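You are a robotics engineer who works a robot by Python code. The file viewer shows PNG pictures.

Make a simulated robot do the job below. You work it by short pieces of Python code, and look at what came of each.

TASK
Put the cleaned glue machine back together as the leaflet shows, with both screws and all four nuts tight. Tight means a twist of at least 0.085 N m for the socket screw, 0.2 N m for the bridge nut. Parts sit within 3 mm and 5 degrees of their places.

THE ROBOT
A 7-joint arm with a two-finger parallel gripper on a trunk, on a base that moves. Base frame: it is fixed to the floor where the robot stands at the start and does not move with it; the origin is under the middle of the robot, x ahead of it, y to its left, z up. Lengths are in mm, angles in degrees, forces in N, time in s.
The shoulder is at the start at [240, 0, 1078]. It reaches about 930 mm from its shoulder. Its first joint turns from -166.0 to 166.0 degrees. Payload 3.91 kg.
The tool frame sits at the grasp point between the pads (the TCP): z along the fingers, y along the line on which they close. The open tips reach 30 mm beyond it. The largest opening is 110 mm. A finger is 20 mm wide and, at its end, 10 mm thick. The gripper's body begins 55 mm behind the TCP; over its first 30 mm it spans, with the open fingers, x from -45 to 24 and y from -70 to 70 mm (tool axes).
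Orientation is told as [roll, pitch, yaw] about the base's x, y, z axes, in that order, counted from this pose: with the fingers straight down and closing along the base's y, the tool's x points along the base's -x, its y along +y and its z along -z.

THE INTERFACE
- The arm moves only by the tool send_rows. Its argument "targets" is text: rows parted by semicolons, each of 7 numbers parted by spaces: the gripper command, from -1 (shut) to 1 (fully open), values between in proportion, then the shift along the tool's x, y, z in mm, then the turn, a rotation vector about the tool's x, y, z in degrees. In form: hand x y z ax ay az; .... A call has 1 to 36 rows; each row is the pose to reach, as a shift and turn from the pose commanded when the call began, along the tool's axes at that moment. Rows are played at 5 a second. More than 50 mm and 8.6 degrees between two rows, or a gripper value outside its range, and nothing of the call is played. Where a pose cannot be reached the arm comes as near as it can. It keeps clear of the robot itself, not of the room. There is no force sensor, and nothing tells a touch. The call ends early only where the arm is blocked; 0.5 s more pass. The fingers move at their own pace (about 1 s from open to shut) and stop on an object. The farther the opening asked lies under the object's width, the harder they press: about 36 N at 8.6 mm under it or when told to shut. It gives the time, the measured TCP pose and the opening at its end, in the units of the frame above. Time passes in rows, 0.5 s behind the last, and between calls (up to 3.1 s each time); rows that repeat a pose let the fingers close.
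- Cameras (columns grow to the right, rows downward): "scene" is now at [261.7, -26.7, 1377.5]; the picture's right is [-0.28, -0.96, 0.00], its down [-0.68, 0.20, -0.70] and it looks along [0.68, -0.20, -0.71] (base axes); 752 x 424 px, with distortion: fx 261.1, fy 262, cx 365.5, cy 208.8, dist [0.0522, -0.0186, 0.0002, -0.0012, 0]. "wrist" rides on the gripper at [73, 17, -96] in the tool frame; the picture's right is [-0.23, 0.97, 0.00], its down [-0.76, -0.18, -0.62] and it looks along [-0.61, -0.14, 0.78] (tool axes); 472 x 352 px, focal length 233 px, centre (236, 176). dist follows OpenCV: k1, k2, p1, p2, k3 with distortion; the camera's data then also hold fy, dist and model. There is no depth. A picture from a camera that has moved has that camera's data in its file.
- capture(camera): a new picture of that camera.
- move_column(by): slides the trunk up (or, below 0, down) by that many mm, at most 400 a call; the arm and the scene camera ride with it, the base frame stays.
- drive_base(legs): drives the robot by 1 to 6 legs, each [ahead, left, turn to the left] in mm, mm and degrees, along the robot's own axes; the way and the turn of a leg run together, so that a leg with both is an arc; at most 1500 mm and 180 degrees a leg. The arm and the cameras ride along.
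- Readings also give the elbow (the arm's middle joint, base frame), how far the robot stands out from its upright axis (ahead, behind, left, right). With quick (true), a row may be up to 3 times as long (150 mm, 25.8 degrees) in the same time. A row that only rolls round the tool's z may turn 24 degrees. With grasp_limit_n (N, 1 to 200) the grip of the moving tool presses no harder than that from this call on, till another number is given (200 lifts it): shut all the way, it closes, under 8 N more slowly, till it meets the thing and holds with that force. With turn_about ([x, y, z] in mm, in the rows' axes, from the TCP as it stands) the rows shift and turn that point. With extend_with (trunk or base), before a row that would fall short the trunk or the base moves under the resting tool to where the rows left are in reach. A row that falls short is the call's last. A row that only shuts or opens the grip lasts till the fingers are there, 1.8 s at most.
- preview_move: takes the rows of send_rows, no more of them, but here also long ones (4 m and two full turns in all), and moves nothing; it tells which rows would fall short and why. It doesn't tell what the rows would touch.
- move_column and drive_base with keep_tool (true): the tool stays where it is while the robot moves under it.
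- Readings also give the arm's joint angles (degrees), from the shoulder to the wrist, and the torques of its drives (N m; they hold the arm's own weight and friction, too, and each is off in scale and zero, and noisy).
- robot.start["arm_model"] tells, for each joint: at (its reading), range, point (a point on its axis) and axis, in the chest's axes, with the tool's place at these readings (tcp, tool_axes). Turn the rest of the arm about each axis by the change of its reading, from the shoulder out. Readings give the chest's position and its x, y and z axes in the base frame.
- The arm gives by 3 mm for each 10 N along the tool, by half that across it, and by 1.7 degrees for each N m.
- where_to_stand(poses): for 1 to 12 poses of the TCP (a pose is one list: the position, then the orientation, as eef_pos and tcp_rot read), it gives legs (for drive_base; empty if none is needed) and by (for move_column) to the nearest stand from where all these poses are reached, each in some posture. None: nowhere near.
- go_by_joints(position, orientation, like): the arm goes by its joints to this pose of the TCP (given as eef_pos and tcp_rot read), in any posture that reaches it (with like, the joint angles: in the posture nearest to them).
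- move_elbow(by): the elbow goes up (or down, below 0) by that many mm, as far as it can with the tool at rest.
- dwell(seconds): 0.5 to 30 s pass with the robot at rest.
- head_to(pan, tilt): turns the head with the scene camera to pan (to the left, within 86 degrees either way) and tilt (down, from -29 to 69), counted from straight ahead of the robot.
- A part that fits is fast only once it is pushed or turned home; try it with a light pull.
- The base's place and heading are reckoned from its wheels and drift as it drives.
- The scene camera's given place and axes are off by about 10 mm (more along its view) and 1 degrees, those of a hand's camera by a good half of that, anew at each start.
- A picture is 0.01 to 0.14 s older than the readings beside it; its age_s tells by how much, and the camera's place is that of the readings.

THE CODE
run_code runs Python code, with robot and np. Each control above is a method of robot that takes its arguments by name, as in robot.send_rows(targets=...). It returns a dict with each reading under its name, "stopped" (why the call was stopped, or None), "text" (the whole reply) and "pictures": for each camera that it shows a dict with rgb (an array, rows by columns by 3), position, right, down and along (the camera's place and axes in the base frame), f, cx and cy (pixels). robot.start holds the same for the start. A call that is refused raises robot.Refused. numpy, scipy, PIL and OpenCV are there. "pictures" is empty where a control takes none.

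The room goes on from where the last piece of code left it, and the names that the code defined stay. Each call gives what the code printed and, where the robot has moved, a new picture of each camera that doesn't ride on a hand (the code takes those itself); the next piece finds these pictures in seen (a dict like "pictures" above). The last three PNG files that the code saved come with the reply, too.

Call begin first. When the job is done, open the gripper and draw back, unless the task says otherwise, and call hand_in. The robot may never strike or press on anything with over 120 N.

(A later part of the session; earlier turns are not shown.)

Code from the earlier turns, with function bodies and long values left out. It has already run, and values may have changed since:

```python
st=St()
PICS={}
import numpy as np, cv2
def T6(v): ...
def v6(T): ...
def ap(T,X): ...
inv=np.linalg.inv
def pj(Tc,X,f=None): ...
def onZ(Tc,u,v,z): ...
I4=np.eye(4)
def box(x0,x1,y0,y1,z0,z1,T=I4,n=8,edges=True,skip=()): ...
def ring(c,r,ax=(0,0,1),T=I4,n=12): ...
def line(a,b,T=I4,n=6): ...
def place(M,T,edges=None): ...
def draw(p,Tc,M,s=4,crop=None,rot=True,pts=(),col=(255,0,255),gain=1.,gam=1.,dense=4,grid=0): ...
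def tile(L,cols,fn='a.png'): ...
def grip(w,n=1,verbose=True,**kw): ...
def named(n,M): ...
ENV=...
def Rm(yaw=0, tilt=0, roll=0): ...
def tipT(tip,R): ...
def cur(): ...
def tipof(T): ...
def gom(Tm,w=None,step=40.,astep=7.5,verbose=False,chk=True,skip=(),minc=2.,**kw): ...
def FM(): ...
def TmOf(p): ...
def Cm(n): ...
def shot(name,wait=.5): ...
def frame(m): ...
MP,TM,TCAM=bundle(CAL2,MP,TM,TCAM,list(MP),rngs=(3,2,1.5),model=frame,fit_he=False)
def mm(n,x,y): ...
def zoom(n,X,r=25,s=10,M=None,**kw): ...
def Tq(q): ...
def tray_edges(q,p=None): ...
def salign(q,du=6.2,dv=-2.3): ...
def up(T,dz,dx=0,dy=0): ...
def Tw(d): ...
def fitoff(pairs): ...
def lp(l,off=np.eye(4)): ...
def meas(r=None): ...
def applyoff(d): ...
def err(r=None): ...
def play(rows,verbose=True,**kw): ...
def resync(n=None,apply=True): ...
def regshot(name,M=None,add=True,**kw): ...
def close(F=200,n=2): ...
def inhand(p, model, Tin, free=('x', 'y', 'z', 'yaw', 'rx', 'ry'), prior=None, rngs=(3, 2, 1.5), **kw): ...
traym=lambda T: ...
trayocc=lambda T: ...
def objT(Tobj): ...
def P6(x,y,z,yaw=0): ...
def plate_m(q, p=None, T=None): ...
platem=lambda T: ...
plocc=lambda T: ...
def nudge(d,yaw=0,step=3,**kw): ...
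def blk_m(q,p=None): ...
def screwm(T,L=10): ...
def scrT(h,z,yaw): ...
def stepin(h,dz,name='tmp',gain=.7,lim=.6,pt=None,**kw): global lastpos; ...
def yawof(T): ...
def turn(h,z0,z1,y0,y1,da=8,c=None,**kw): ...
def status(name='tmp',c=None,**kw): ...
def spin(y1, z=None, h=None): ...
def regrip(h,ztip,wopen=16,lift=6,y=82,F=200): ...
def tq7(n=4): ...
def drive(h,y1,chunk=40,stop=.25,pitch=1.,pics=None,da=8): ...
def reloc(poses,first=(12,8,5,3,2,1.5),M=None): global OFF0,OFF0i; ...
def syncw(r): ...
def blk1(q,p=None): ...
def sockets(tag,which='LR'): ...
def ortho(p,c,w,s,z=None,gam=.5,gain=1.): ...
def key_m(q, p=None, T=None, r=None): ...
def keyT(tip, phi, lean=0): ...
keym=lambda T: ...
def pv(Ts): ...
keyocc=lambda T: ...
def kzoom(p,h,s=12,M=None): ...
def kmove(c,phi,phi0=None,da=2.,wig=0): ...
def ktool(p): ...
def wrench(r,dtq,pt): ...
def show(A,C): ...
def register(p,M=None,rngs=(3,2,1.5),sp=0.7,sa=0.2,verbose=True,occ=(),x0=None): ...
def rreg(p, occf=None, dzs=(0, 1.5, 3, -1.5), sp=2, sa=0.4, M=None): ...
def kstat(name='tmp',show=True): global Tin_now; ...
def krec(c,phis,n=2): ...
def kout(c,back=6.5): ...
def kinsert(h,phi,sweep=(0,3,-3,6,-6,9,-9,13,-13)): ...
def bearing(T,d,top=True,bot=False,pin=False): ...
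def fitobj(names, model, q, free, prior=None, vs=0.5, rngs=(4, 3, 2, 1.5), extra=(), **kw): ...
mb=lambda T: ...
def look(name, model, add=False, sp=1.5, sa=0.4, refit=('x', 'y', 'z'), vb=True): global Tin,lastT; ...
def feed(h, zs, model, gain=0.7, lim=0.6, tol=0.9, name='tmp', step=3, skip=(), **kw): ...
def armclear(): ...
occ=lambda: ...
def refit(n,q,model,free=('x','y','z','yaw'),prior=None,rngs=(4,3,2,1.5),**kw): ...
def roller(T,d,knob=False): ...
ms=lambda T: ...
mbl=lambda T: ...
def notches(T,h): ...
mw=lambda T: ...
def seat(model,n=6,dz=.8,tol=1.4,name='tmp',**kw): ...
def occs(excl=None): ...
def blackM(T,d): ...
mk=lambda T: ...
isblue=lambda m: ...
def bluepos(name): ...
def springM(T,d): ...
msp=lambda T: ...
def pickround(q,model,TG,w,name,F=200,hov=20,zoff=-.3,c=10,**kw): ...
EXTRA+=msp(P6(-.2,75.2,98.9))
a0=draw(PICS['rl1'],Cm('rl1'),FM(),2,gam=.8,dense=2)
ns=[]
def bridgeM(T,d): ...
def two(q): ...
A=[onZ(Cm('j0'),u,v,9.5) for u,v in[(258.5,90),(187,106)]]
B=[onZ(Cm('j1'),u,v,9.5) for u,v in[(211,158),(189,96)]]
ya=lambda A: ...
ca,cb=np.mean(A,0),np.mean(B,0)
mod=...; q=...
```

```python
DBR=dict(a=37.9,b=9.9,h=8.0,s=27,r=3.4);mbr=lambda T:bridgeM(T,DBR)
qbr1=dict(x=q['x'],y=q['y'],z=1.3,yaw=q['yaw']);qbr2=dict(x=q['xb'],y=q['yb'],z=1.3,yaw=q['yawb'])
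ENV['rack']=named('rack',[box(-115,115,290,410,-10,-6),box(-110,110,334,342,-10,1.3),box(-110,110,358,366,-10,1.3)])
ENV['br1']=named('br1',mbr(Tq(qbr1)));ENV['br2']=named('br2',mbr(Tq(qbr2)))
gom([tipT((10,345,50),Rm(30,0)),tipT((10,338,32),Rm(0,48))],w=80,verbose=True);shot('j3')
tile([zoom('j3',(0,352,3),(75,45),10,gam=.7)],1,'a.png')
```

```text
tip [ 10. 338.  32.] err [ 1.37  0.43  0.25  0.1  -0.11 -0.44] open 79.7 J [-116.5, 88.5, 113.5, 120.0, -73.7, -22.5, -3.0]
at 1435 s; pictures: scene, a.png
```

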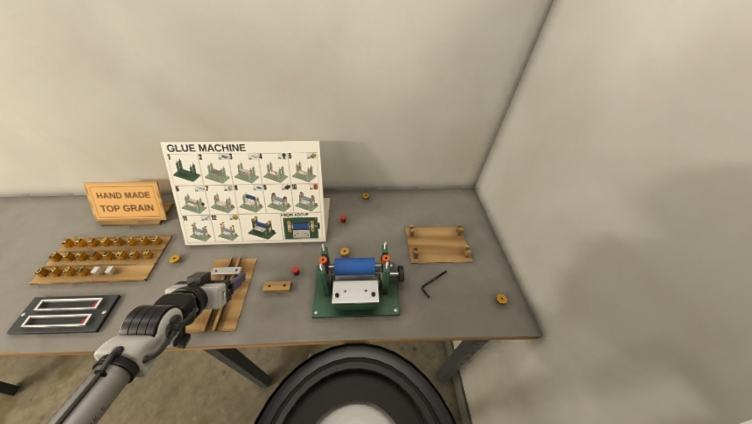

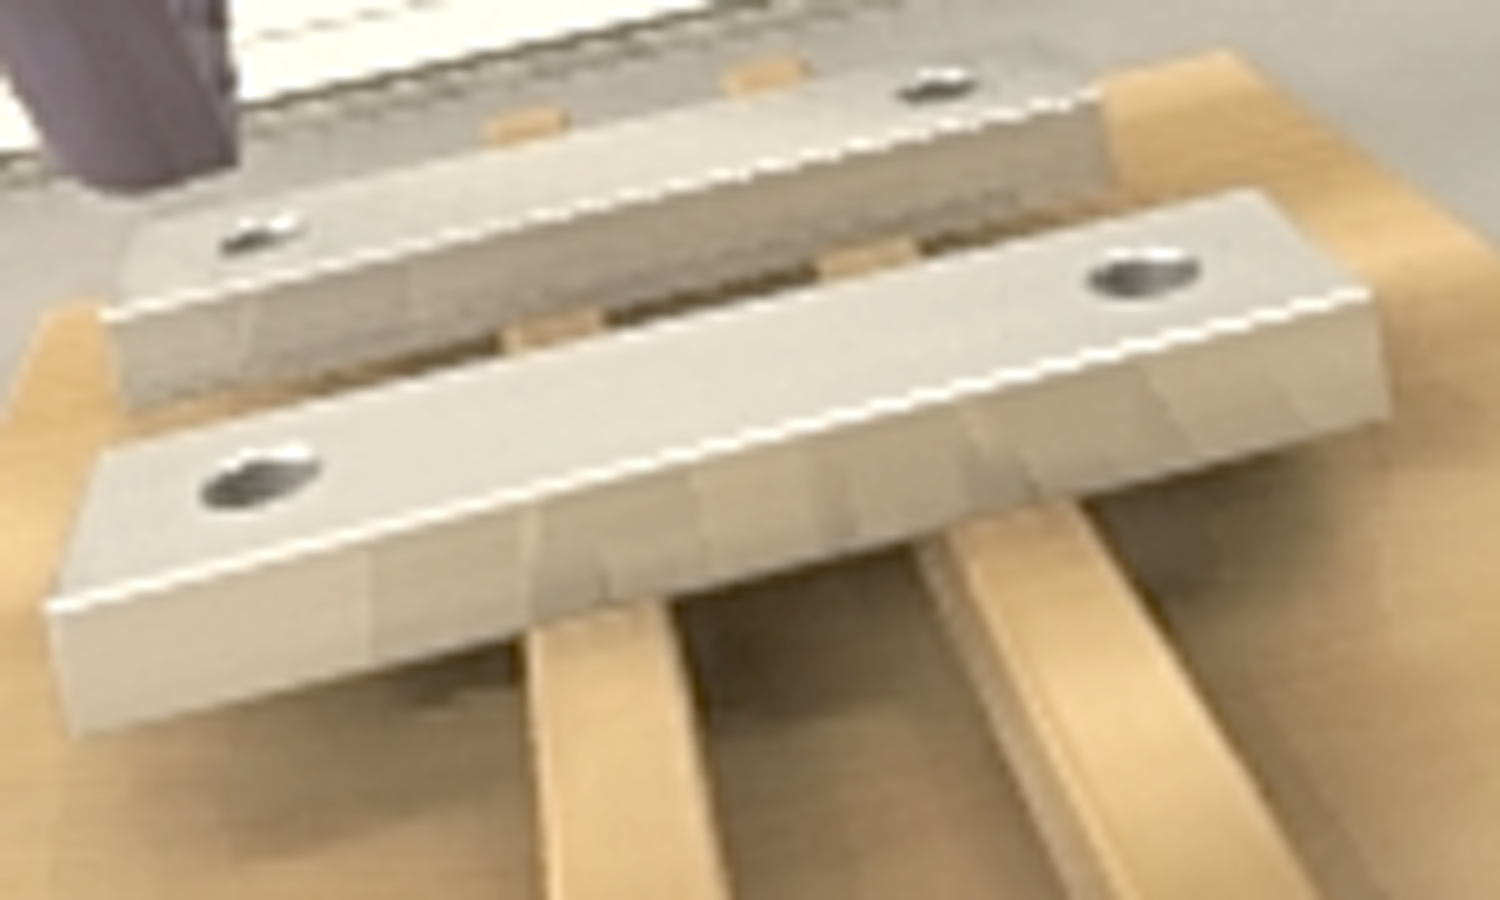

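```python
TG=tipT((0,0,3.2),Rm(0,-12))
def pickbar(q,model,TG,w,name,skip,zoff=-.1,c=6,**kw):
    Tb=Tq(q);gom(up(Tb@TG,20),w=w);shot(name+'a');q=refit(name+'a',q,model,rngs=(4,3,2,1.5),prior=dict(z=.7,yaw=2),**kw)
    Tb=P6(q['x'],q['y'],q['z']+zoff,q['yaw']);gom(up(Tb@TG,4),step=6,minc=.5);shot(name+'b');q2=refit(name+'b',q,model,rngs=(3,2,1.5),prior=dict(z=.7,yaw=1),**kw)
    assert max(abs(q2['x']-q['x']),abs(q2['y']-q['y']))<3
    Tb=P6(q2['x'],q2['y'],q2['z']+zoff,q2['yaw']);t0=np.array(st.last['joint torques']);gom(Tb@TG,step=2,skip=skip);shot(name+'b');q2=refit(name+'b',q2,model,rngs=(3,2,1.5),prior=dict(z=.7,yaw=1),**kw)
    print('dtq',np.array(st.last['joint torques'])-t0)
    a0=zoom(name+'b',Tb[:3,3]+[0,0,c],(60,65),6,M=model(Tq(q2)),dense=2)
    T0=cur();close(200);gom(up(cur(),5),step=2,skip=skip);gom(up(cur(),40),step=15,skip=skip);p=shot(name+'c')
    Ti=inhand(p,model,inv(T0)@Tq(q2),prior=dict(x=1,y=1,z=.4,yaw=.3,rx=.3,ry=.5),**kw);print('in hand',v6(TG@Ti),st.last['opening'])
    u,v=pj(TCAM,ap(Ti,[0,0,c]));return Ti,[a0,draw(p,TCAM,model(Ti),6,(u-60,v-65,u+60,v+65),dense=2)]
gom([tipT((5,345,55),Rm(30,10)),up(Tq(qbr1)@TG,45)],w=33)
Tin,L=pickbar(qbr1,mbr,TG,33,'j4',('rack','br1'));del ENV['br1']
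tile(L,2,'a.png')
```

```text
n 107 med 0.19 x=-1.73(0.05) y=353.14(0.05) z=0.23(0.19) yaw=90.04(0.09)
n 107 med 0.25 x=-1.44(0.04) y=353.18(0.04) z=-0.31(0.16) yaw=89.90(0.09)
n 108 med 0.27 x=-2.21(0.04) y=352.39(0.04) z=-0.60(0.15) yaw=89.90(0.08)
dtq [-0.33  0.13 -0.06  0.05  0.02  0.04  0.  ]
closed 19.0 err [ 1.    1.19  0.61 -0.   -0.3  -0.4 ]
n 82 med 0.22 x=-0.03(0.05) y=-0.87(0.07) z=-0.43(0.21) yaw=0.23(0.11) rx=-0.11(0.29) ry=-0.72(0.30)
in hand [-0.82 -0.1  -0.61 -0.11 -0.72  0.22] 19.0
at 1446 s; pictures: scene, a.png
```

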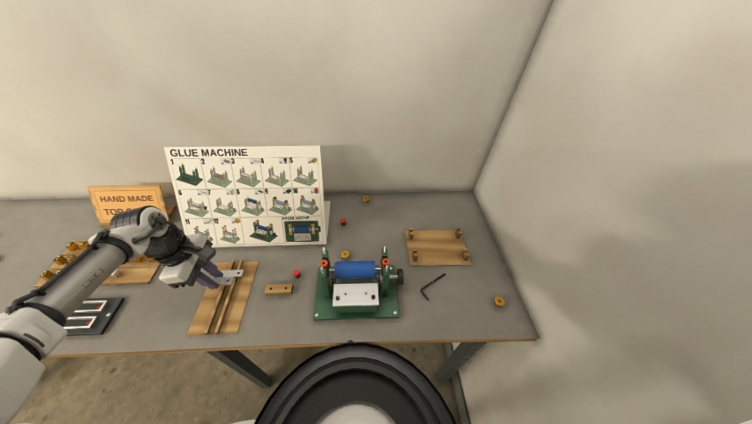

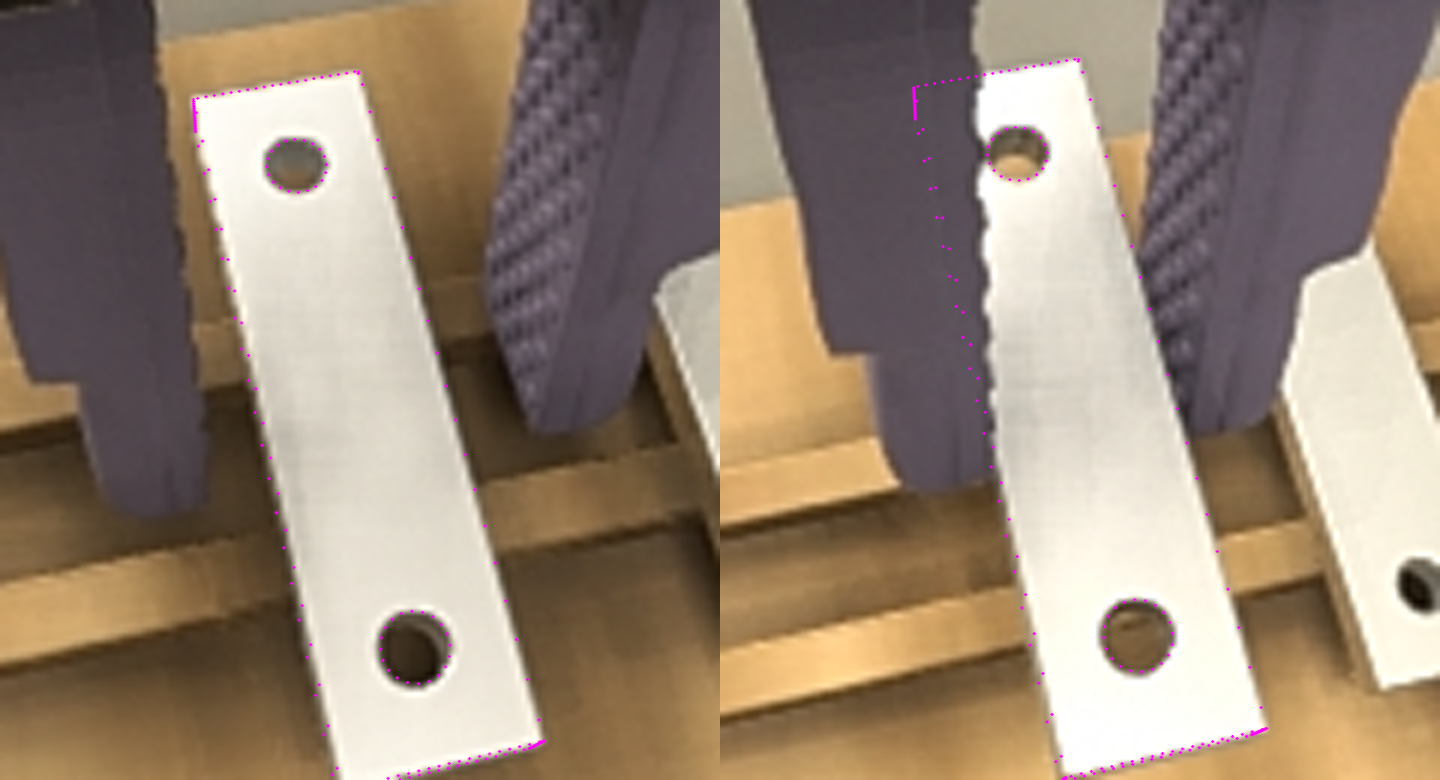

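```python
def mbr(T):
    d=DBR;a,b,h=d['a'],d['b'],d['h']
    return [box(-a,a,-b,b,0,h,T,edges=False)]+[line((-a,s*b,h),(a,s*b,h),T,12) for s in(1,-1)]+[line((s*a,-b,h),(s*a,b,h),T,6) for s in(1,-1)]+[ring((s*27,0,h),d['r'],(0,0,1),T,16) for s in(1,-1)]
Tin=inhand(PICS['j4c'],mbr,inv(TG)@T6([-.8,-.1,-.2,0,0,0]),prior=dict(x=1,y=1,z=.5,yaw=.3,rx=.1,ry=.3));print(v6(TG@Tin))
gom([objT(P6(0,330,180,70)),objT(P6(0,100,185,0)),objT(P6(0,-75,180,0))],verbose=True);armclear()
gom(objT(P6(0,-75,150,0)),step=10);p=look('j5',mbr,refit=('x','y','z','yaw'))
p=feed((0,-75),[147,146],mbr,name='j6',gain=.7,tol=1.6,lim=1,refit=('x','y','z','yaw'))
def studtips(Y,z=143.5,r=2): return [ring((s*27,Y,z),r,(0,0,1),I4,16) for s in(1,-1)]
def holes(T): return [ring((s*27,0,z),3.4,(0,0,1),T,24) for s in(1,-1) for z in(0,8)]
tile([zoom('j6',(s*27,-75,150),(14,14),24,M=M,gam=1.2,dense=1) for s in(1,-1) for M in(None,studtips(-75)+holes(lastT))],2,'a.png')
```

```text
n 55 med 0.22 x=-0.22(0.08) y=0.16(0.06) z=0.12(0.24) yaw=0.03(0.11) rx=0.00(0.10) ry=-0.05(0.26)
[-1.02  0.06 -0.08  0.   -0.05  0.03]
 tip [  1.02 -75.06 183.27] err [ 0.62 -0.13  0.09 -0.1  -0.16  0.07] open 19.0 J [-49.0, 105.3, 88.9, 123.6, -114.6, -86.9, -68.1]
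elbow [-107.8   247.68  449.96] forearm axis to stud 270.0
obj [ -0.63 -74.99 149.54  -0.01  -0.37  -0.13] cmd [  0. -75. 150.] slip [-0.02  0.    0.09  0.   -0.    0.04] tq [-0.74, 10.42, -9.45, -1.02, -0.51, -0.14]
obj [  0.33 -75.06 147.23  -0.01  -0.38  -0.16] cmd [  0.44 -75.01 147.46] slip [-0.01 -0.    0.06  0.    0.    0.05] tq [-0.71, 10.81, -9.4, -1.26, -0.5, -0.14]
obj [  0.33 -75.1  145.87  -0.    -0.37  -0.13] cmd [  0.21 -74.96 146.35] slip [ 0.03 -0.01  0.04 -0.    0.    0.1 ] tq [-0.69, 10.38, -9.35, -1.25, -0.5, -0.19]
at 1454 s; pictures: scene, a.png
```

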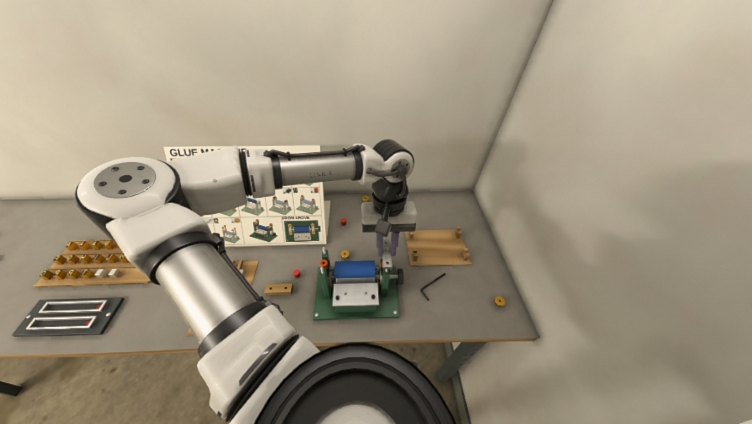

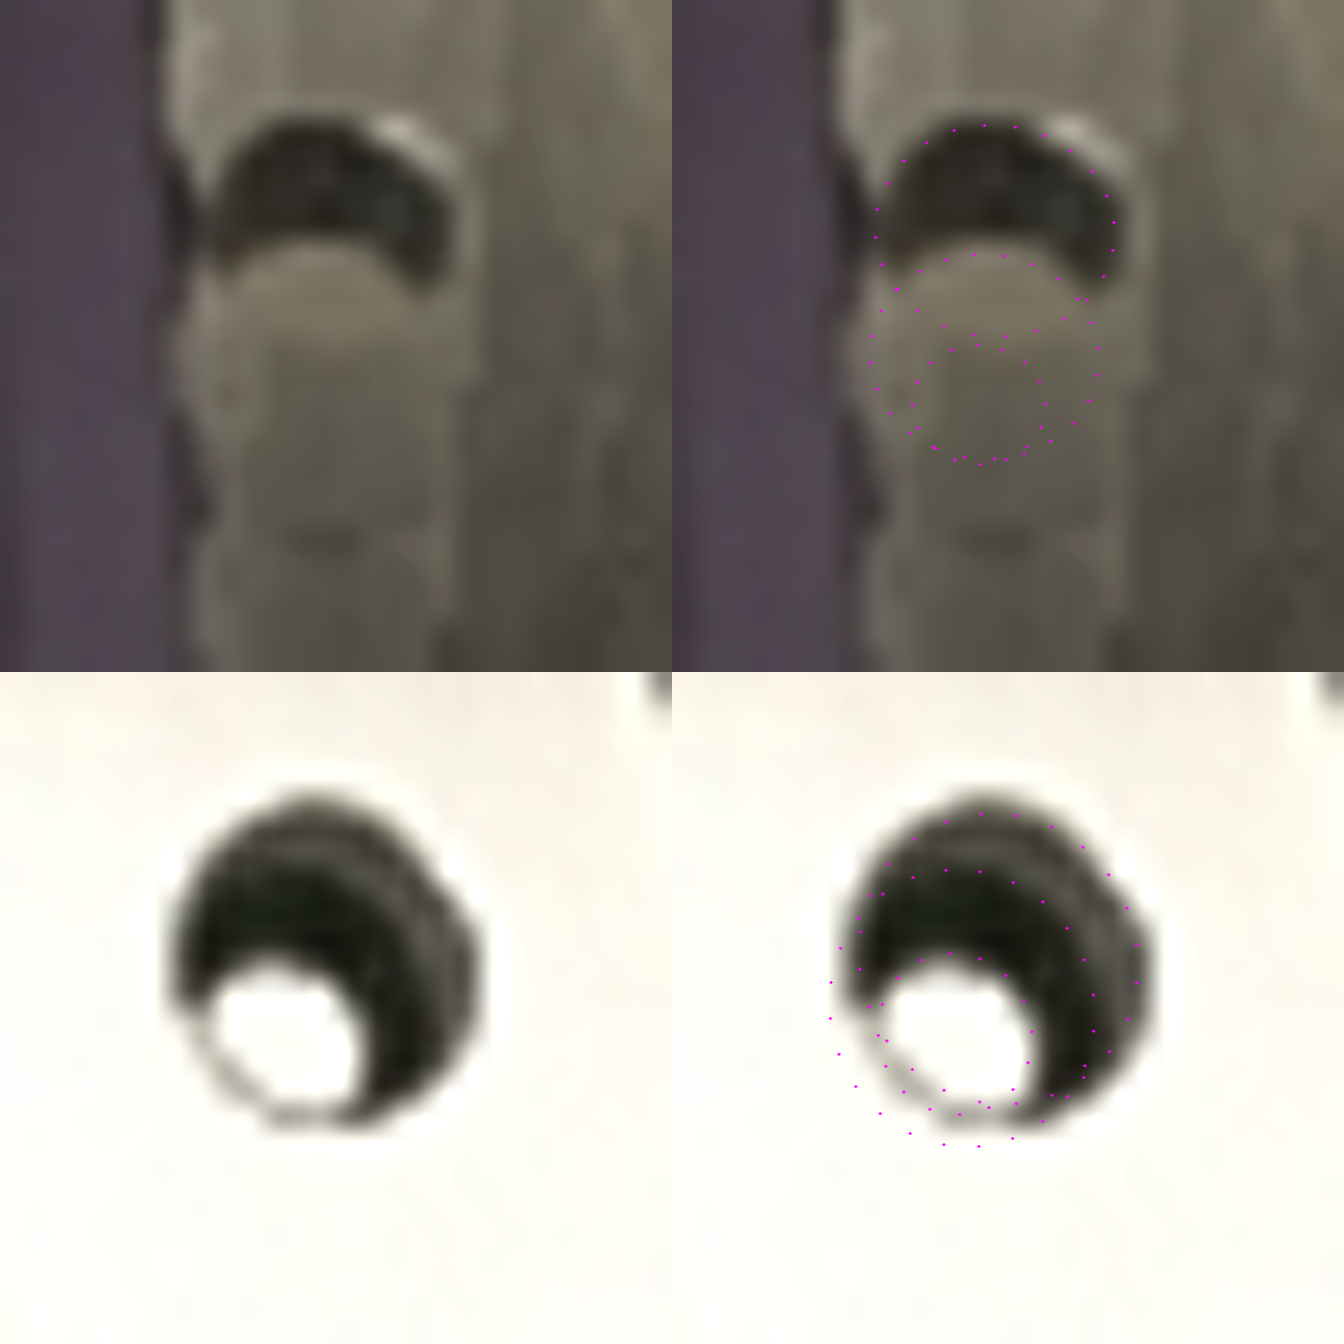

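```python
p=feed((0.1,-75),[144.3,143,141.5,140,137],mbr,name='j7',gain=.4,tol=1.2,refit=('x','y','z','yaw'),skip=('studs',))
if lastT[2,3]<138.2: p=feed((0.1,-75),[132,126,123,121.5],mbr,name='j7',gain=.15,tol=1.2,refit=('x','y','z','yaw'))
if lastT[2,3]<122.7: p=seat(mbr,name='j7',tol=1.0,n=5,refit=('x','y','z','yaw'))
tile([zoom('j7',lastT[:3,3]+[0,0,8],(55,65),6,gam=1),zoom('j7',lastT[:3,3]+[0,0,8],(55,65),6,M=FM()+mbr(lastT),gam=1,dense=2)],2,'a.png')
```

```text
obj [ -0.37 -74.76 144.83  -0.16  -0.24  -0.11] cmd [  0.12 -74.93 144.78] slip [ 0.01  0.02  0.22  0.   -0.    0.07] tq [-0.4, 10.57, -9.51, -1.38, -0.46, -0.13]
obj [ -0.3  -74.91 143.2   -0.13  -0.22  -0.03] cmd [  0.31 -75.02 143.48] slip [ 0.03 -0.03 -0.03  0.   -0.    0.14] tq [-0.27, 10.76, -9.84, -1.23, -0.47, -0.12]
obj [  0.3  -75.03 142.1   -0.12  -0.42  -0.16] cmd [  0.47 -75.06 141.87] slip [ 0.02  0.01  0.1  -0.   -0.    0.1 ] tq [-0.5, 10.48, -9.4, -0.85, -0.53, -0.18]
obj [  0.22 -75.03 140.69  -0.12  -0.42  -0.2 ] cmd [  0.39 -75.05 140.37] slip [-0.04  0.02  0.09  0.   -0.    0.08] tq [-0.57, 10.69, -9.44, -1.28, -0.46, -0.16]
obj [ -0.03 -74.65 137.72  -0.24  -0.23  -0.25] cmd [  0.34 -75.04 137.37] slip [-0.04  0.04  0.13  0.    0.   -0.07] tq [-0.4, 10.99, -9.35, -1.21, -0.49, -0.15]
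obj [ -0.15 -74.72 132.42  -0.17  -0.33  -0.45] cmd [  0.36 -75.09 131.65] slip [-0.03 -0.   -0.01  0.    0.   -0.23] tq [-0.66, 10.92, -9.48, -1.01, -0.49, -0.22]
obj [ -0.15 -74.49 126.07  -0.23  -0.34  -0.39] cmd [  0.4  -75.13 125.65] slip [-0.04  0.15 -0.01  0.   -0.   -0.17] tq [-0.47, 10.98, -9.53, -0.96, -0.48, -0.15]
obj [  0.12 -74.32 123.05  -0.26  -0.3   -0.41] cmd [  0.43 -75.21 122.61] slip [-0.07  0.2  -0.04  0.   -0.   -0.21] tq [-0.53, 10.64, -9.46, -0.97, -0.51, -0.17]
obj [  0.21 -74.92 121.06  -0.13  -0.28  -0.04] cmd [  0.43 -75.31 121.09] slip [ 0.04  0.1  -0.05 -0.   -0.    0.16] tq [-0.3, 10.87, -9.46, -0.55, -0.49, -0.17]
obj [  0.3  -74.78 120.92  -0.18  -0.24  -0.11] cmd [  0.43 -75.31 120.29] slip [0.04 0.18 0.11 0.   0.   0.08] tq [-0.4, 10.63, -9.52, -0.53, -0.45, -0.17]
obj [  0.22 -74.87 119.4   -0.17  -0.33   0.02] cmd [  0.43 -75.31 119.49] slip [ 0.03  0.13 -0.07 -0.    0.    0.23] tq [-0.45, 11.1, -9.23, -0.55, -0.48, -0.15]
obj [  0.34 -74.74 118.71  -0.18  -0.36   0.02] cmd [  0.43 -75.31 118.69] slip [ 0.1   0.18  0.19 -0.    0.    0.2 ] tq [-0.51, 10.72, -9.16, -1.05, -0.41, -0.08]
obj [  0.3  -74.76 118.65  -0.18  -0.36   0.03] cmd [  0.43 -75.31 117.89] slip [ 0.07  0.17  0.18  0.   -0.    0.22] tq [-0.52, 10.73, -9.26, -0.87, -0.39, -0.08]
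WARN tip [  1.45 -75.37 120.36] err [ 0.07 -0.18  2.59 -0.   -0.26 -0.05] open 19.0 J [-47.6, 101.1, 96.6, 124.4, -106.9, -82.5, -69.0]
obj [  0.35 -74.75 118.6   -0.19  -0.32  -0.06] cmd [  0.43 -75.31 117.09] slip [ 0.05  0.2   0.18 -0.   -0.    0.11] tq [-0.31, 10.25, -8.2, -0.56, -0.27, -0.02]
at 1468 s; pictures: scene, a.png
```

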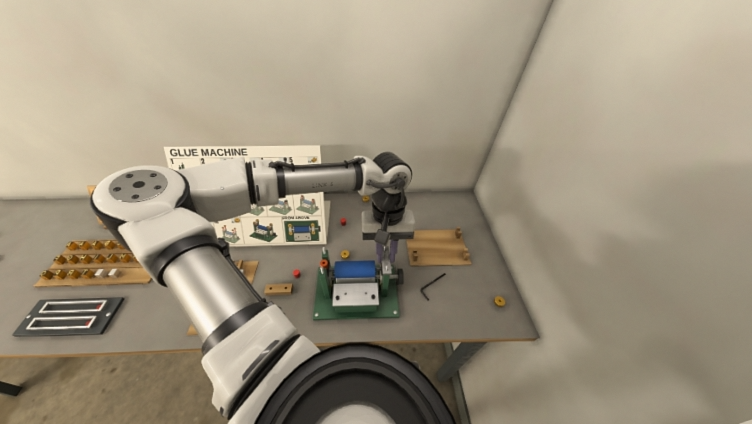

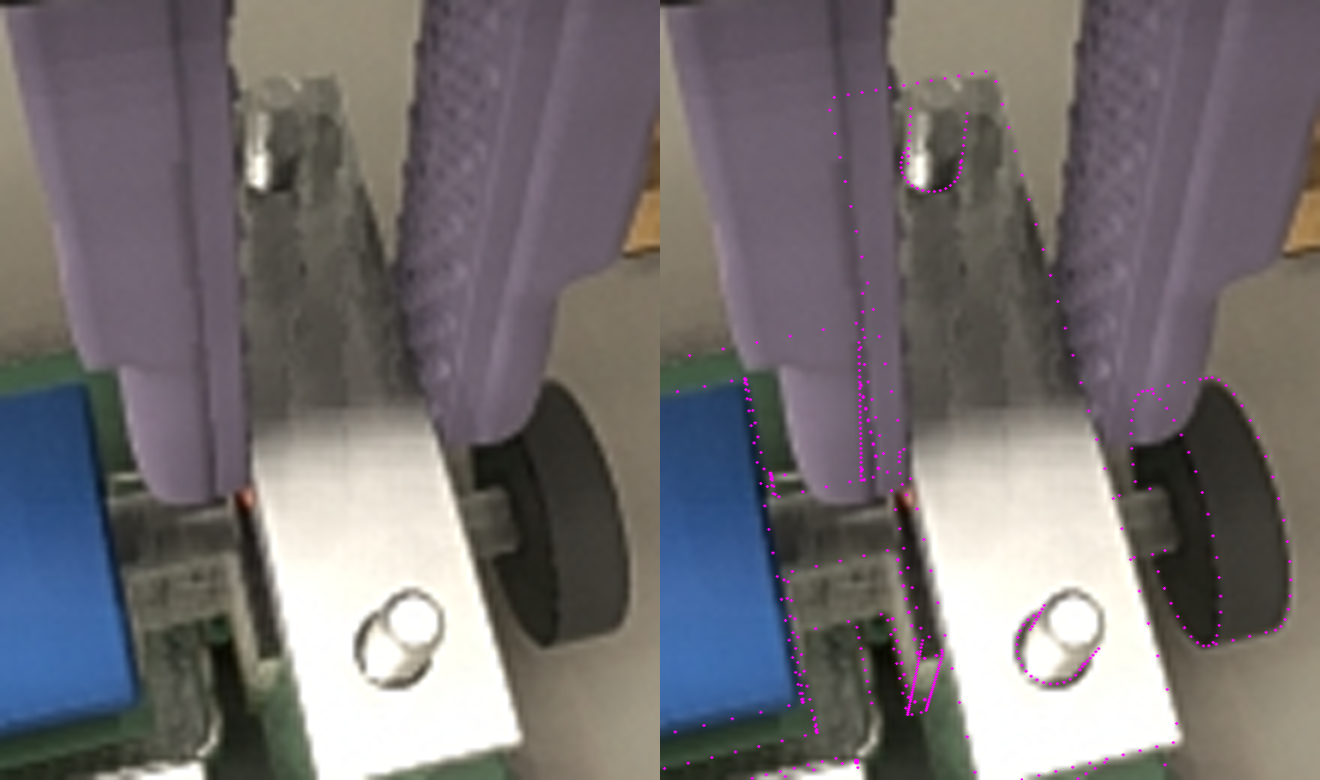

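```python
nudge([0,0,1.3],step=1,minc=.3);grip(30,2);gom(up(cur(),25),step=6,minc=.3);gom(up(cur(),35),step=20)
ENV['bridgeR']=named('bridgeR',mbr(P6(0,-75,119)))
p=regshot('j8',occ=place(mbr(P6(0,-75,119))[:1],I4,False));qq=fitobj(['j8'],lambda q:mbr(Tq(q)),dict(x=0,y=-75,z=119,yaw=0),['x','y','z','yaw'],extra=occs(),rngs=(2,1.5),prior=dict(x=.3,y=.3))[0]
a0=zoom('j8',(0,-75,127),(60,65),6,M=mbr(Tq(qq)),dense=2);EXTRA+=mbr(P6(0,-75,119))
gom([tipT((0,100,190),Rm(0,-12)),tipT((30,330,180),Rm(70,-12)),up(Tq(qbr2)@TG,45)],w=33);qbr2['z']=.5
Tin,L=pickbar(qbr2,mbr,TG,33,'j9',('rack','br2'),zoff=.2);del ENV['br2']
tile([a0]+L,3,'a.png') if False else tile([cv2.resize(a,None,fx=.85,fy=.85) for a in [a0]+L],3,'a.png')
```

```text
open 30.4 err [0.53 2.38 1.94]
reg n 678 med 0.30 dtip [-0.22  0.21 -0.59] drot [-0.04 -0.29 -0.11] sd [0.16 0.15 0.12]
n 56 med 0.34 x=0.07(0.10) y=-74.63(0.08) z=120.85(0.54) yaw=-0.30(0.18)
WARN tip [ 43.1  355.82  49.5 ] err [ 2.83 -0.81 -0.79 -0.1   0.09 -0.52] open 33.2 J [-84.1, 91.9, 104.0, 85.9, -105.3, -77.4, -83.2]
WARN tip [ 43.1  355.82  23.7 ] err [ 2.8   0.24  0.11 -0.1  -0.01 -0.49] open 33.2 J [-83.4, 90.3, 106.1, 84.7, -104.2, -75.3, -82.4]
n 68 med 0.09 x=41.26(0.05) y=355.87(0.07) z=0.74(0.23) yaw=90.53(0.10)
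n 68 med 0.11 x=42.15(0.05) y=356.02(0.06) z=0.82(0.19) yaw=90.18(0.10)
n 68 med 0.12 x=42.05(0.05) y=356.22(0.06) z=1.23(0.18) yaw=90.35(0.09)
dtq [ 0.08 -0.35  0.    0.14  0.04 -0.01 -0.02]
closed 18.9 err [ 1.62 -1.32 -0.41 -0.   -0.01 -0.24]
n 53 med 0.24 x=0.01(0.09) y=0.10(0.08) z=-0.16(0.26) yaw=-0.06(0.12) rx=0.00(0.30) ry=0.21(0.34)
in hand [0.2  0.19 0.05 0.   0.21 0.12] 18.9
at 1484 s; pictures: scene, a.png
```

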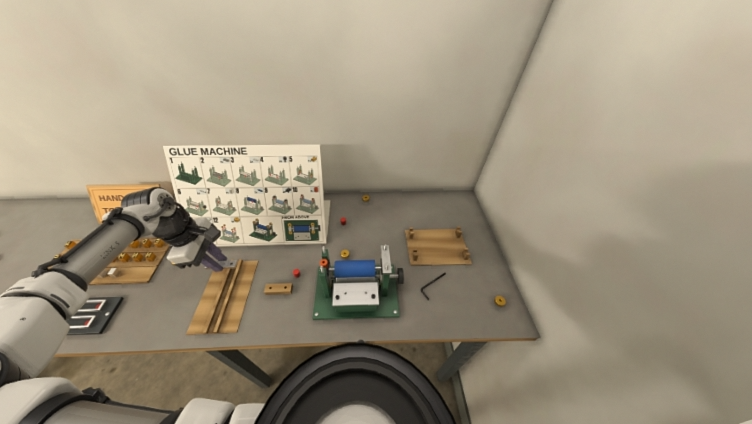

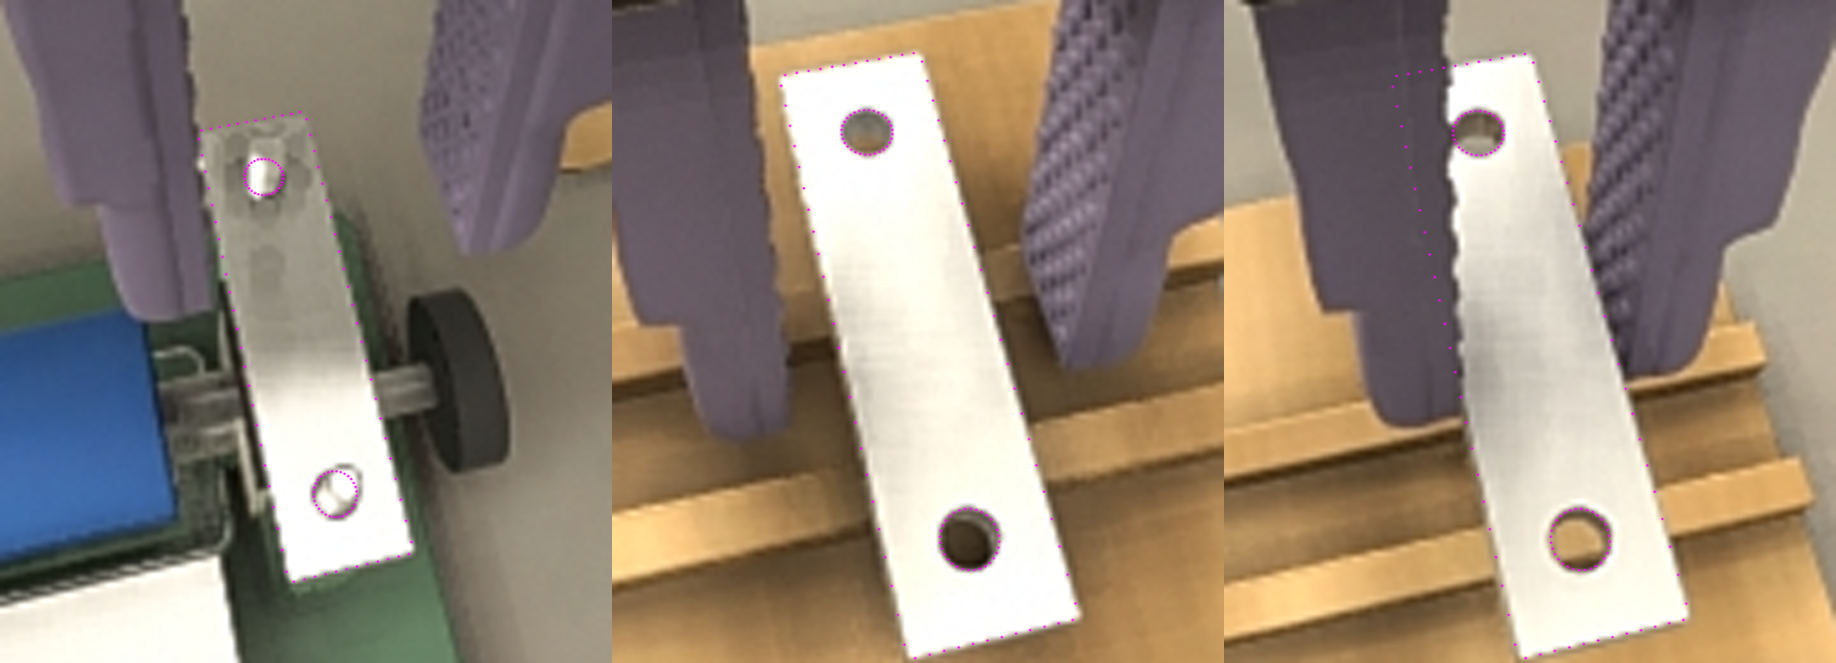

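```python
Tin=inhand(PICS['j9c'],mbr,inv(TG)@T6([.2,.15,.1,0,0,0]),prior=dict(x=1,y=1,z=.4,yaw=.3,rx=.1,ry=.2));print(v6(TG@Tin))
gom([objT(P6(20,330,180,70)),objT(P6(0,150,185,10)),objT(P6(0,75,180,0))],verbose=True);armclear()
gom(objT(P6(0,75,150,0)),step=10);p=look('j10',mbr,refit=('x','y','z','yaw'))
p=feed((0.1,75),[147,146],mbr,name='j11',gain=.7,tol=1.6,lim=1,refit=('x','y','z','yaw'))
tile([zoom('j11',(s*27,75,150),(14,14),16,M=M,gam=1.2,dense=1) for s in(1,-1) for M in(None,studtips(75)+holes(lastT))],4,'a.png')
```

```text
n 53 med 0.24 x=0.04(0.07) y=0.02(0.06) z=-0.15(0.21) yaw=0.10(0.11) rx=0.00(0.10) ry=0.05(0.18)
[ 0.24  0.17 -0.05  0.    0.05  0.1 ]
 tip [ -0.24  74.83 183.25] err [ 0.49 -1.6   0.15 -0.4  -0.05 -0.19] open 18.9 J [-70.4, 104.0, 87.8, 123.0, -111.8, -92.2, -47.0]
elbow [-220.18  314.37  442.05] forearm axis to stud 270.0
obj [ -0.27  74.82 150.1   -0.19  -0.25   0.15] cmd [  0.  75. 150.] slip [ 0.02 -0.11 -0.2  -0.   -0.    0.08] tq [-0.47, 11.02, -9.97, -1.21, -0.42, -0.29]
obj [ -0.05  75.   146.92  -0.18  -0.24   0.15] cmd [  0.26  75.13 146.9 ] slip [ 0.03 -0.11 -0.18 -0.   -0.    0.08] tq [-0.65, 10.59, -9.44, -1.02, -0.43, -0.25]
obj [  0.02  74.98 145.54  -0.19  -0.24   0.2 ] cmd [  0.36  75.13 145.95] slip [ 0.1  -0.14 -0.24 -0.   -0.    0.12] tq [-0.53, 11.09, -9.54, -0.84, -0.39, -0.29]
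at 1491 s; pictures: scene, a.png
```

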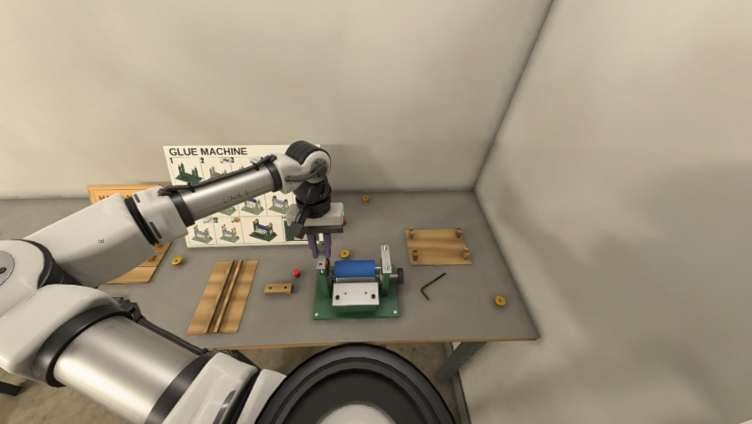

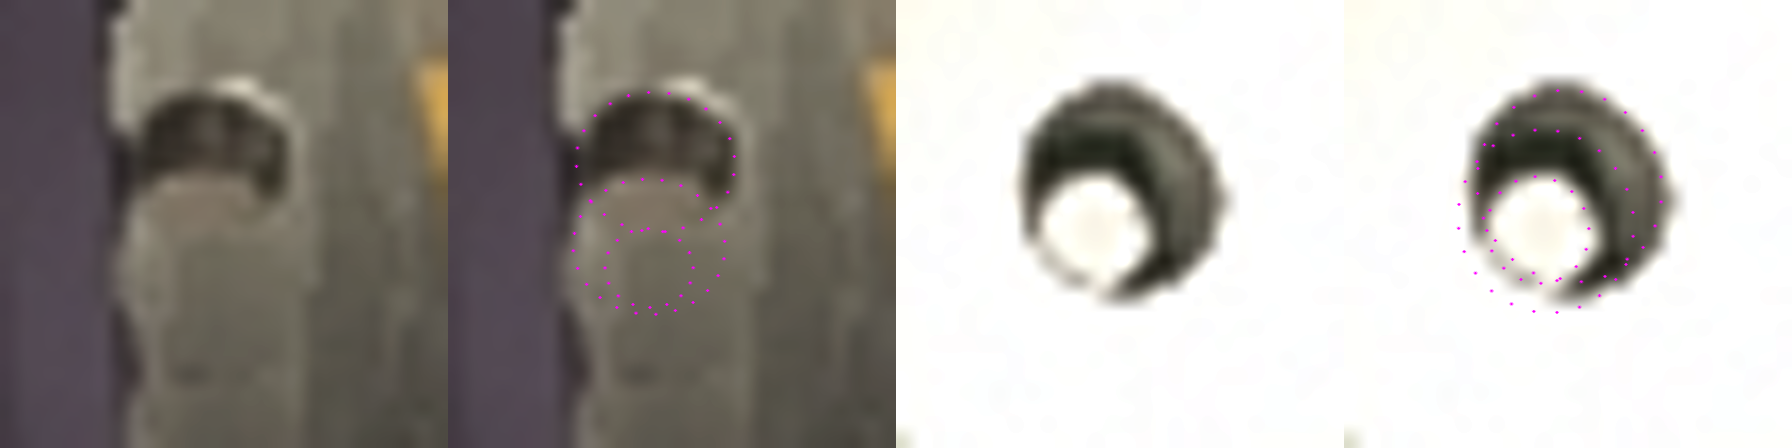

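```python
p=feed((0.1,74.9),[144.3,143,141.5,140,137],mbr,name='j12',gain=.4,tol=1.2,refit=('x','y','z','yaw'),skip=('studs',))
if lastT[2,3]<138.2: p=feed((0.1,75),[132,126,123,121],mbr,name='j12',gain=.15,tol=1.2,refit=('x','y','z','yaw'))
if lastT[2,3]<122.7: p=seat(mbr,name='j12',tol=1.0,n=6,refit=('x','y','z','yaw'))
a0=zoom('j12',lastT[:3,3]+[0,0,8],(55,65),5,M=FM()+mbr(lastT),gam=1,dense=2)
assert lastT[2,3]<120.5
nudge([0,0,1.3],step=1,minc=.3);grip(30,2);gom(up(cur(),25),step=6,minc=.3);gom(up(cur(),35),step=20)
ENV['bridgeL']=named('bridgeL',mbr(P6(0,75,119)));EXTRA+=mbr(P6(0,75,119))
gom(tipT((10,0,170),Rm(0,0)),w=44);p=regshot('j13')
tile([a0,draw(p,Cm(p),FM(),2.5,gam=.9,dense=2)],1,'a.png')
```

```text
obj [  0.01  74.98 144.21  -0.2   -0.25   0.23] cmd [  0.39  75.09 144.71] slip [ 0.06 -0.12 -0.26 -0.   -0.    0.17] tq [-0.39, 10.76, -9.44, -1.3, -0.41, -0.28]
obj [  1.13  74.86 143.15  -0.14  -0.15   0.12] cmd [  0.43  75.06 143.45] slip [-0.02 -0.08 -0.07 -0.   -0.    0.09] tq [-0.6, 10.88, -9.3, -1.0, -0.46, -0.25]
obj [ -0.12  75.07 141.8   -0.21  -0.31   0.15] cmd [  0.02  75.08 141.88] slip [ 0.06 -0.11 -0.13 -0.   -0.    0.06] tq [-0.4, 10.73, -9.44, -0.87, -0.4, -0.28]
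obj [ -0.13  75.11 140.13  -0.2   -0.27   0.15] cmd [  0.1   75.01 140.23] slip [-0.01 -0.07 -0.03 -0.   -0.    0.06] tq [-0.62, 10.93, -9.61, -1.04, -0.37, -0.25]
obj [ -0.12  75.06 136.98  -0.2   -0.26   0.09] cmd [  0.19  74.93 137.16] slip [-0.02 -0.1  -0.16 -0.   -0.    0.02] tq [-0.36, 11.12, -9.43, -0.95, -0.38, -0.28]
obj [ -0.15  75.11 132.04  -0.15  -0.18  -0.35] cmd [  0.23  74.92 132.18] slip [-0.19 -0.04 -0.04 -0.   -0.   -0.4 ] tq [-0.67, 11.22, -9.67, -0.81, -0.44, -0.25]
obj [ -0.2   74.81 126.05  -0.07  -0.15   0.05] cmd [  0.26  74.9  126.16] slip [-0.11 -0.07 -0.06 -0.   -0.   -0.01] tq [-0.37, 11.08, -9.28, -0.74, -0.42, -0.27]
obj [  0.26  75.05 122.91  -0.18  -0.16  -0.26] cmd [  0.31  74.93 123.14] slip [-0.1  -0.03 -0.02  0.   -0.   -0.32] tq [-0.55, 11.12, -9.72, -0.69, -0.38, -0.25]
obj [  0.61  75.2  120.93  -0.18  -0.14  -0.25] cmd [  0.28  74.92 121.18] slip [ 0.06 -0.02  0.06 -0.   -0.   -0.29] tq [-0.36, 10.91, -9.4, -0.66, -0.44, -0.21]
obj [  0.67  75.27 120.39  -0.21  -0.14  -0.24] cmd [  0.28  74.92 120.38] slip [ 0.08 -0.05 -0.08 -0.   -0.   -0.28] tq [-0.62, 10.63, -9.19, -0.96, -0.32, -0.13]
obj [  0.78  75.28 119.76  -0.15  -0.11  -0.28] cmd [  0.28  74.92 119.58] slip [ 0.06 -0.02 -0.01 -0.   -0.   -0.34] tq [-0.29, 10.88, -9.33, -0.43, -0.32, -0.24]
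obj [  0.82  75.36 118.79  -0.17  -0.06  -0.16] cmd [  0.28  74.92 118.78] slip [ 0.11 -0.03 -0.01 -0.   -0.   -0.21] tq [-0.67, 10.98, -9.13, -0.62, -0.32, -0.08]
obj [  0.59  74.77 118.86  -0.02  -0.07   0.23] cmd [  0.28  74.92 117.98] slip [ 0.02 -0.01  0.05 -0.   -0.    0.22] tq [-0.55, 10.49, -8.09, -0.28, -0.02, 0.13]
obj [  0.63  74.8  118.83  -0.04  -0.07   0.28] cmd [  0.28  74.92 117.18] slip [ 0.06 -0.03  0.07 -0.   -0.    0.27] tq [0.14, 10.08, -7.2, -0.55, -0.39, -0.16]
open 29.8 err [ 1.26  2.26 -0.55]
reg n 518 med 0.29 dtip [0.37 0.27 0.09] drot [-0.12 -0.28 -0.11] sd [0.1  0.12 0.09]
at 1512 s; pictures: scene, a.png
```

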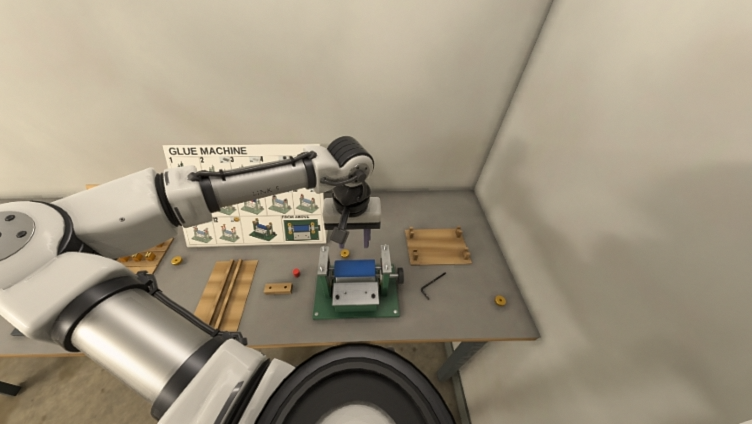

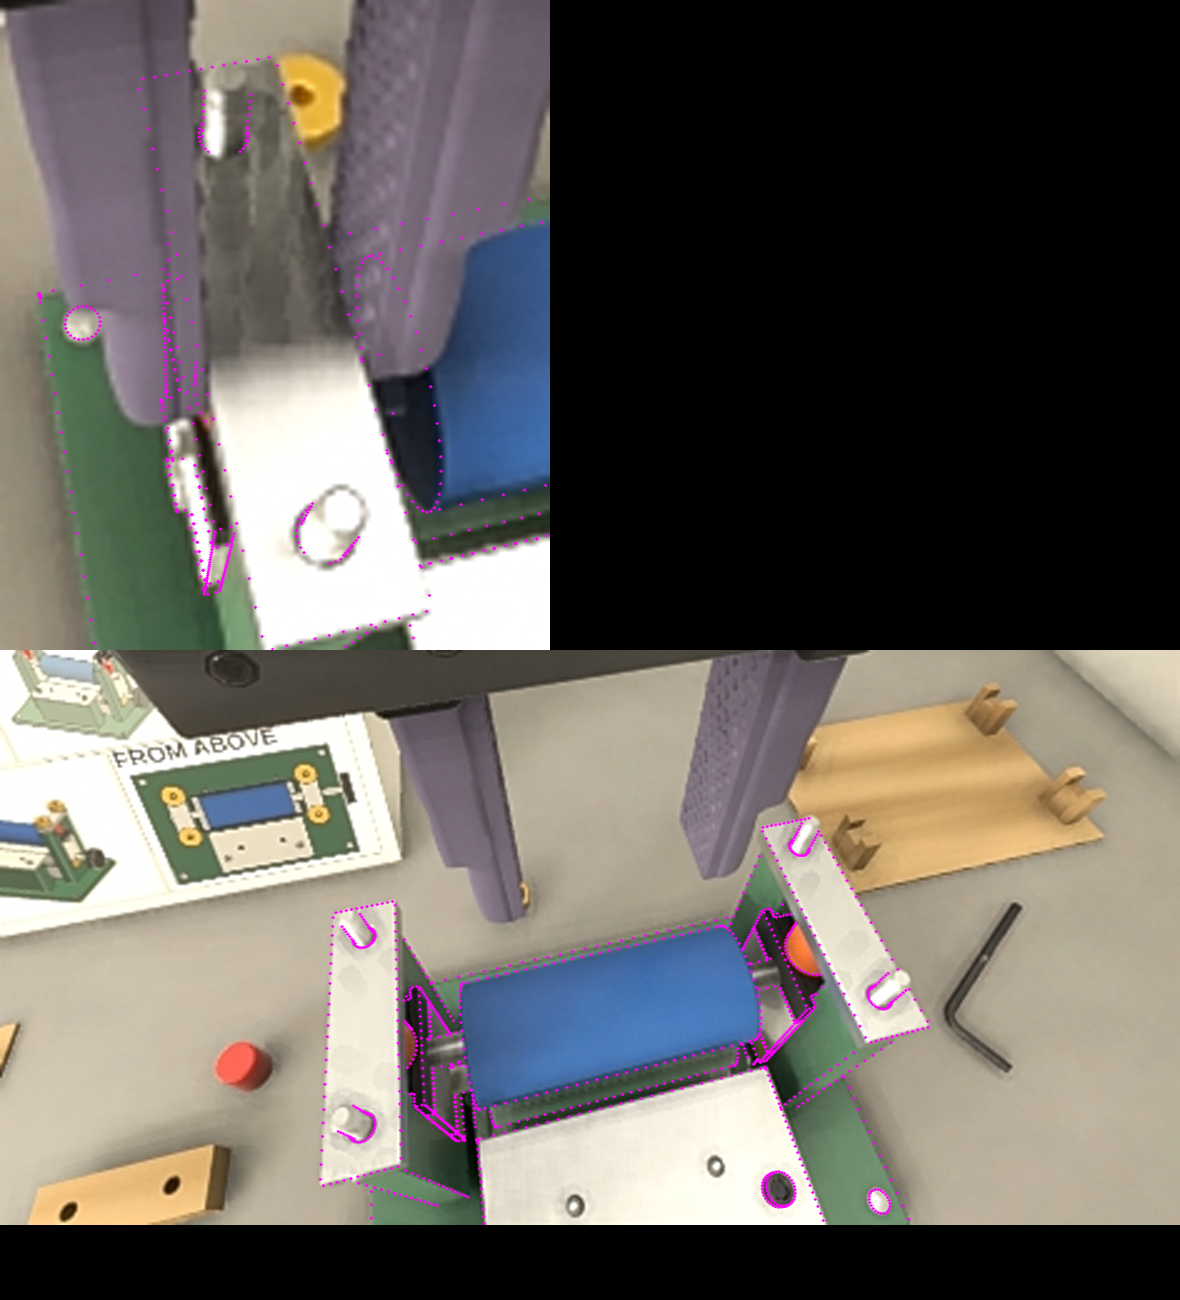

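```python
gom([tipT((0,-30,200),Rm(50,10)),tipT((0,-50,165),Rm(90,45))],w=80,verbose=True);p=regshot('v0',sp=1.2)
a0=zoom('v0',(0,-75,122),(80,50),6,gam=.8);a1=zoom('v0',(0,-75,122),(80,50),6,M=FM(),gam=.8,dense=2)
del ENV['nut2']
gom([tipT((30,-20,200),Rm(50,0)),tipT((110,20,180),Rm(0,-10))],w=46)
ns=[]
for i,(tip,R) in enumerate([((105,35,30),Rm(0,-22)),((104,35,22),Rm(60,-10)),((110,30,22),Rm(90,15))]):
    try: gom(tipT(tip,R));shot('m%d'%i);ns.append('m%d'%i)
    except RuntimeError as e: print(e)
tile([a0,a1],2,'b.png');tile([zoom(n,(100,35,-4),(30,30),10,gam=.9,grid=10) for n in ns],3,'a.png')
```

```text
Traceback (most recent call last):
  File "code181", line 1, in <module>
    gom([tipT((0,-30,200),Rm(50,10)),tipT((0,-50,165),Rm(90,45))],w=80,verbose=True);p=regshot('v0',sp=1.2)
    ~~~^^^^^^^^^^^^^^^^^^^^^^^^^^^^^^^^^^^^^^^^^^^^^^^^^^^^^^^^^^^^^^^^^^^^^^^^^^^^^
  File "code27", line 61, in gom
    if 'every' not in t: raise RuntimeError(t)
                         ^^^^^^^^^^^^^^^^^^^^^
RuntimeError: would fall short: row 2 (row 2: joint 2, 7 at its end (1 is at the shoulder); short by 7.0 mm and 6.0 degrees; another posture of the arm reaches the last pose; with extend_with the robot looks for a place from which the rows are in reach)
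at 1512 s; pictures: scene
```

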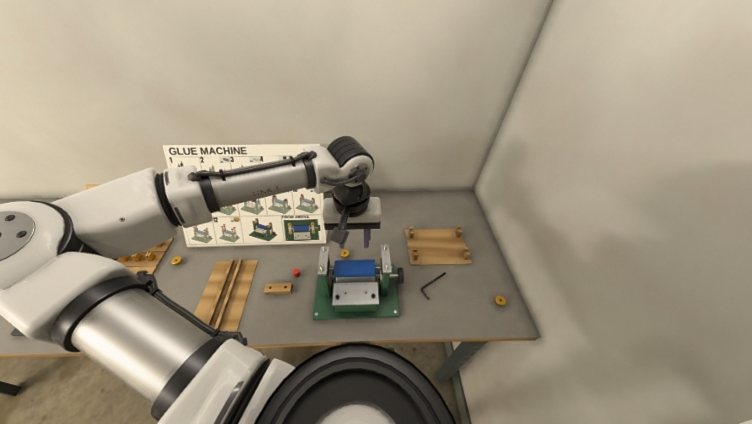

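```python
gom([tipT((0,40,200),Rm(-50,10)),tipT((0,55,165),Rm(-90,40))],w=80,verbose=True);armclear();p=regshot('v0',sp=1.2)
a0=zoom('v0',(0,75,122),(80,50),6,gam=.8);a1=zoom('v0',(0,75,122),(80,50),6,M=FM(),gam=.8,dense=2)
ENV.pop('nut2')
gom([tipT((30,20,200),Rm(-40,0)),tipT((110,20,185),Rm(0,-10))],w=46)
ns=[]
for i,(tip,R) in enumerate([((105,35,30),Rm(0,-15)),((104,35,22),Rm(60,-10)),((110,30,22),Rm(90,15))]):
    try: gom(tipT(tip,R));shot('m%d'%i);ns.append('m%d'%i)
    except RuntimeError as e: print(e)
tile([a0,a1],2,'b.png');tile([zoom(n,(100,35,-4),(30,30),10,gam=.9,grid=10) for n in ns],3,'a.png')
```

```text
tip [  0.  55. 165.] err [ 1.16  0.13 -0.1  -0.1  -0.08  0.  ] open 80.1 J [-87.8, 71.8, 80.9, 122.8, -114.0, -86.8, 58.4]
elbow [-321.86  333.04  245.27] forearm axis to stud 237.0
reg n 432 med 0.30 dtip [ 0.26 -0.05 -0.15] drot [-0.21  0.1   0.03] sd [0.06 0.07 0.14]
at 1525 s; pictures: scene, b.png, a.png
```

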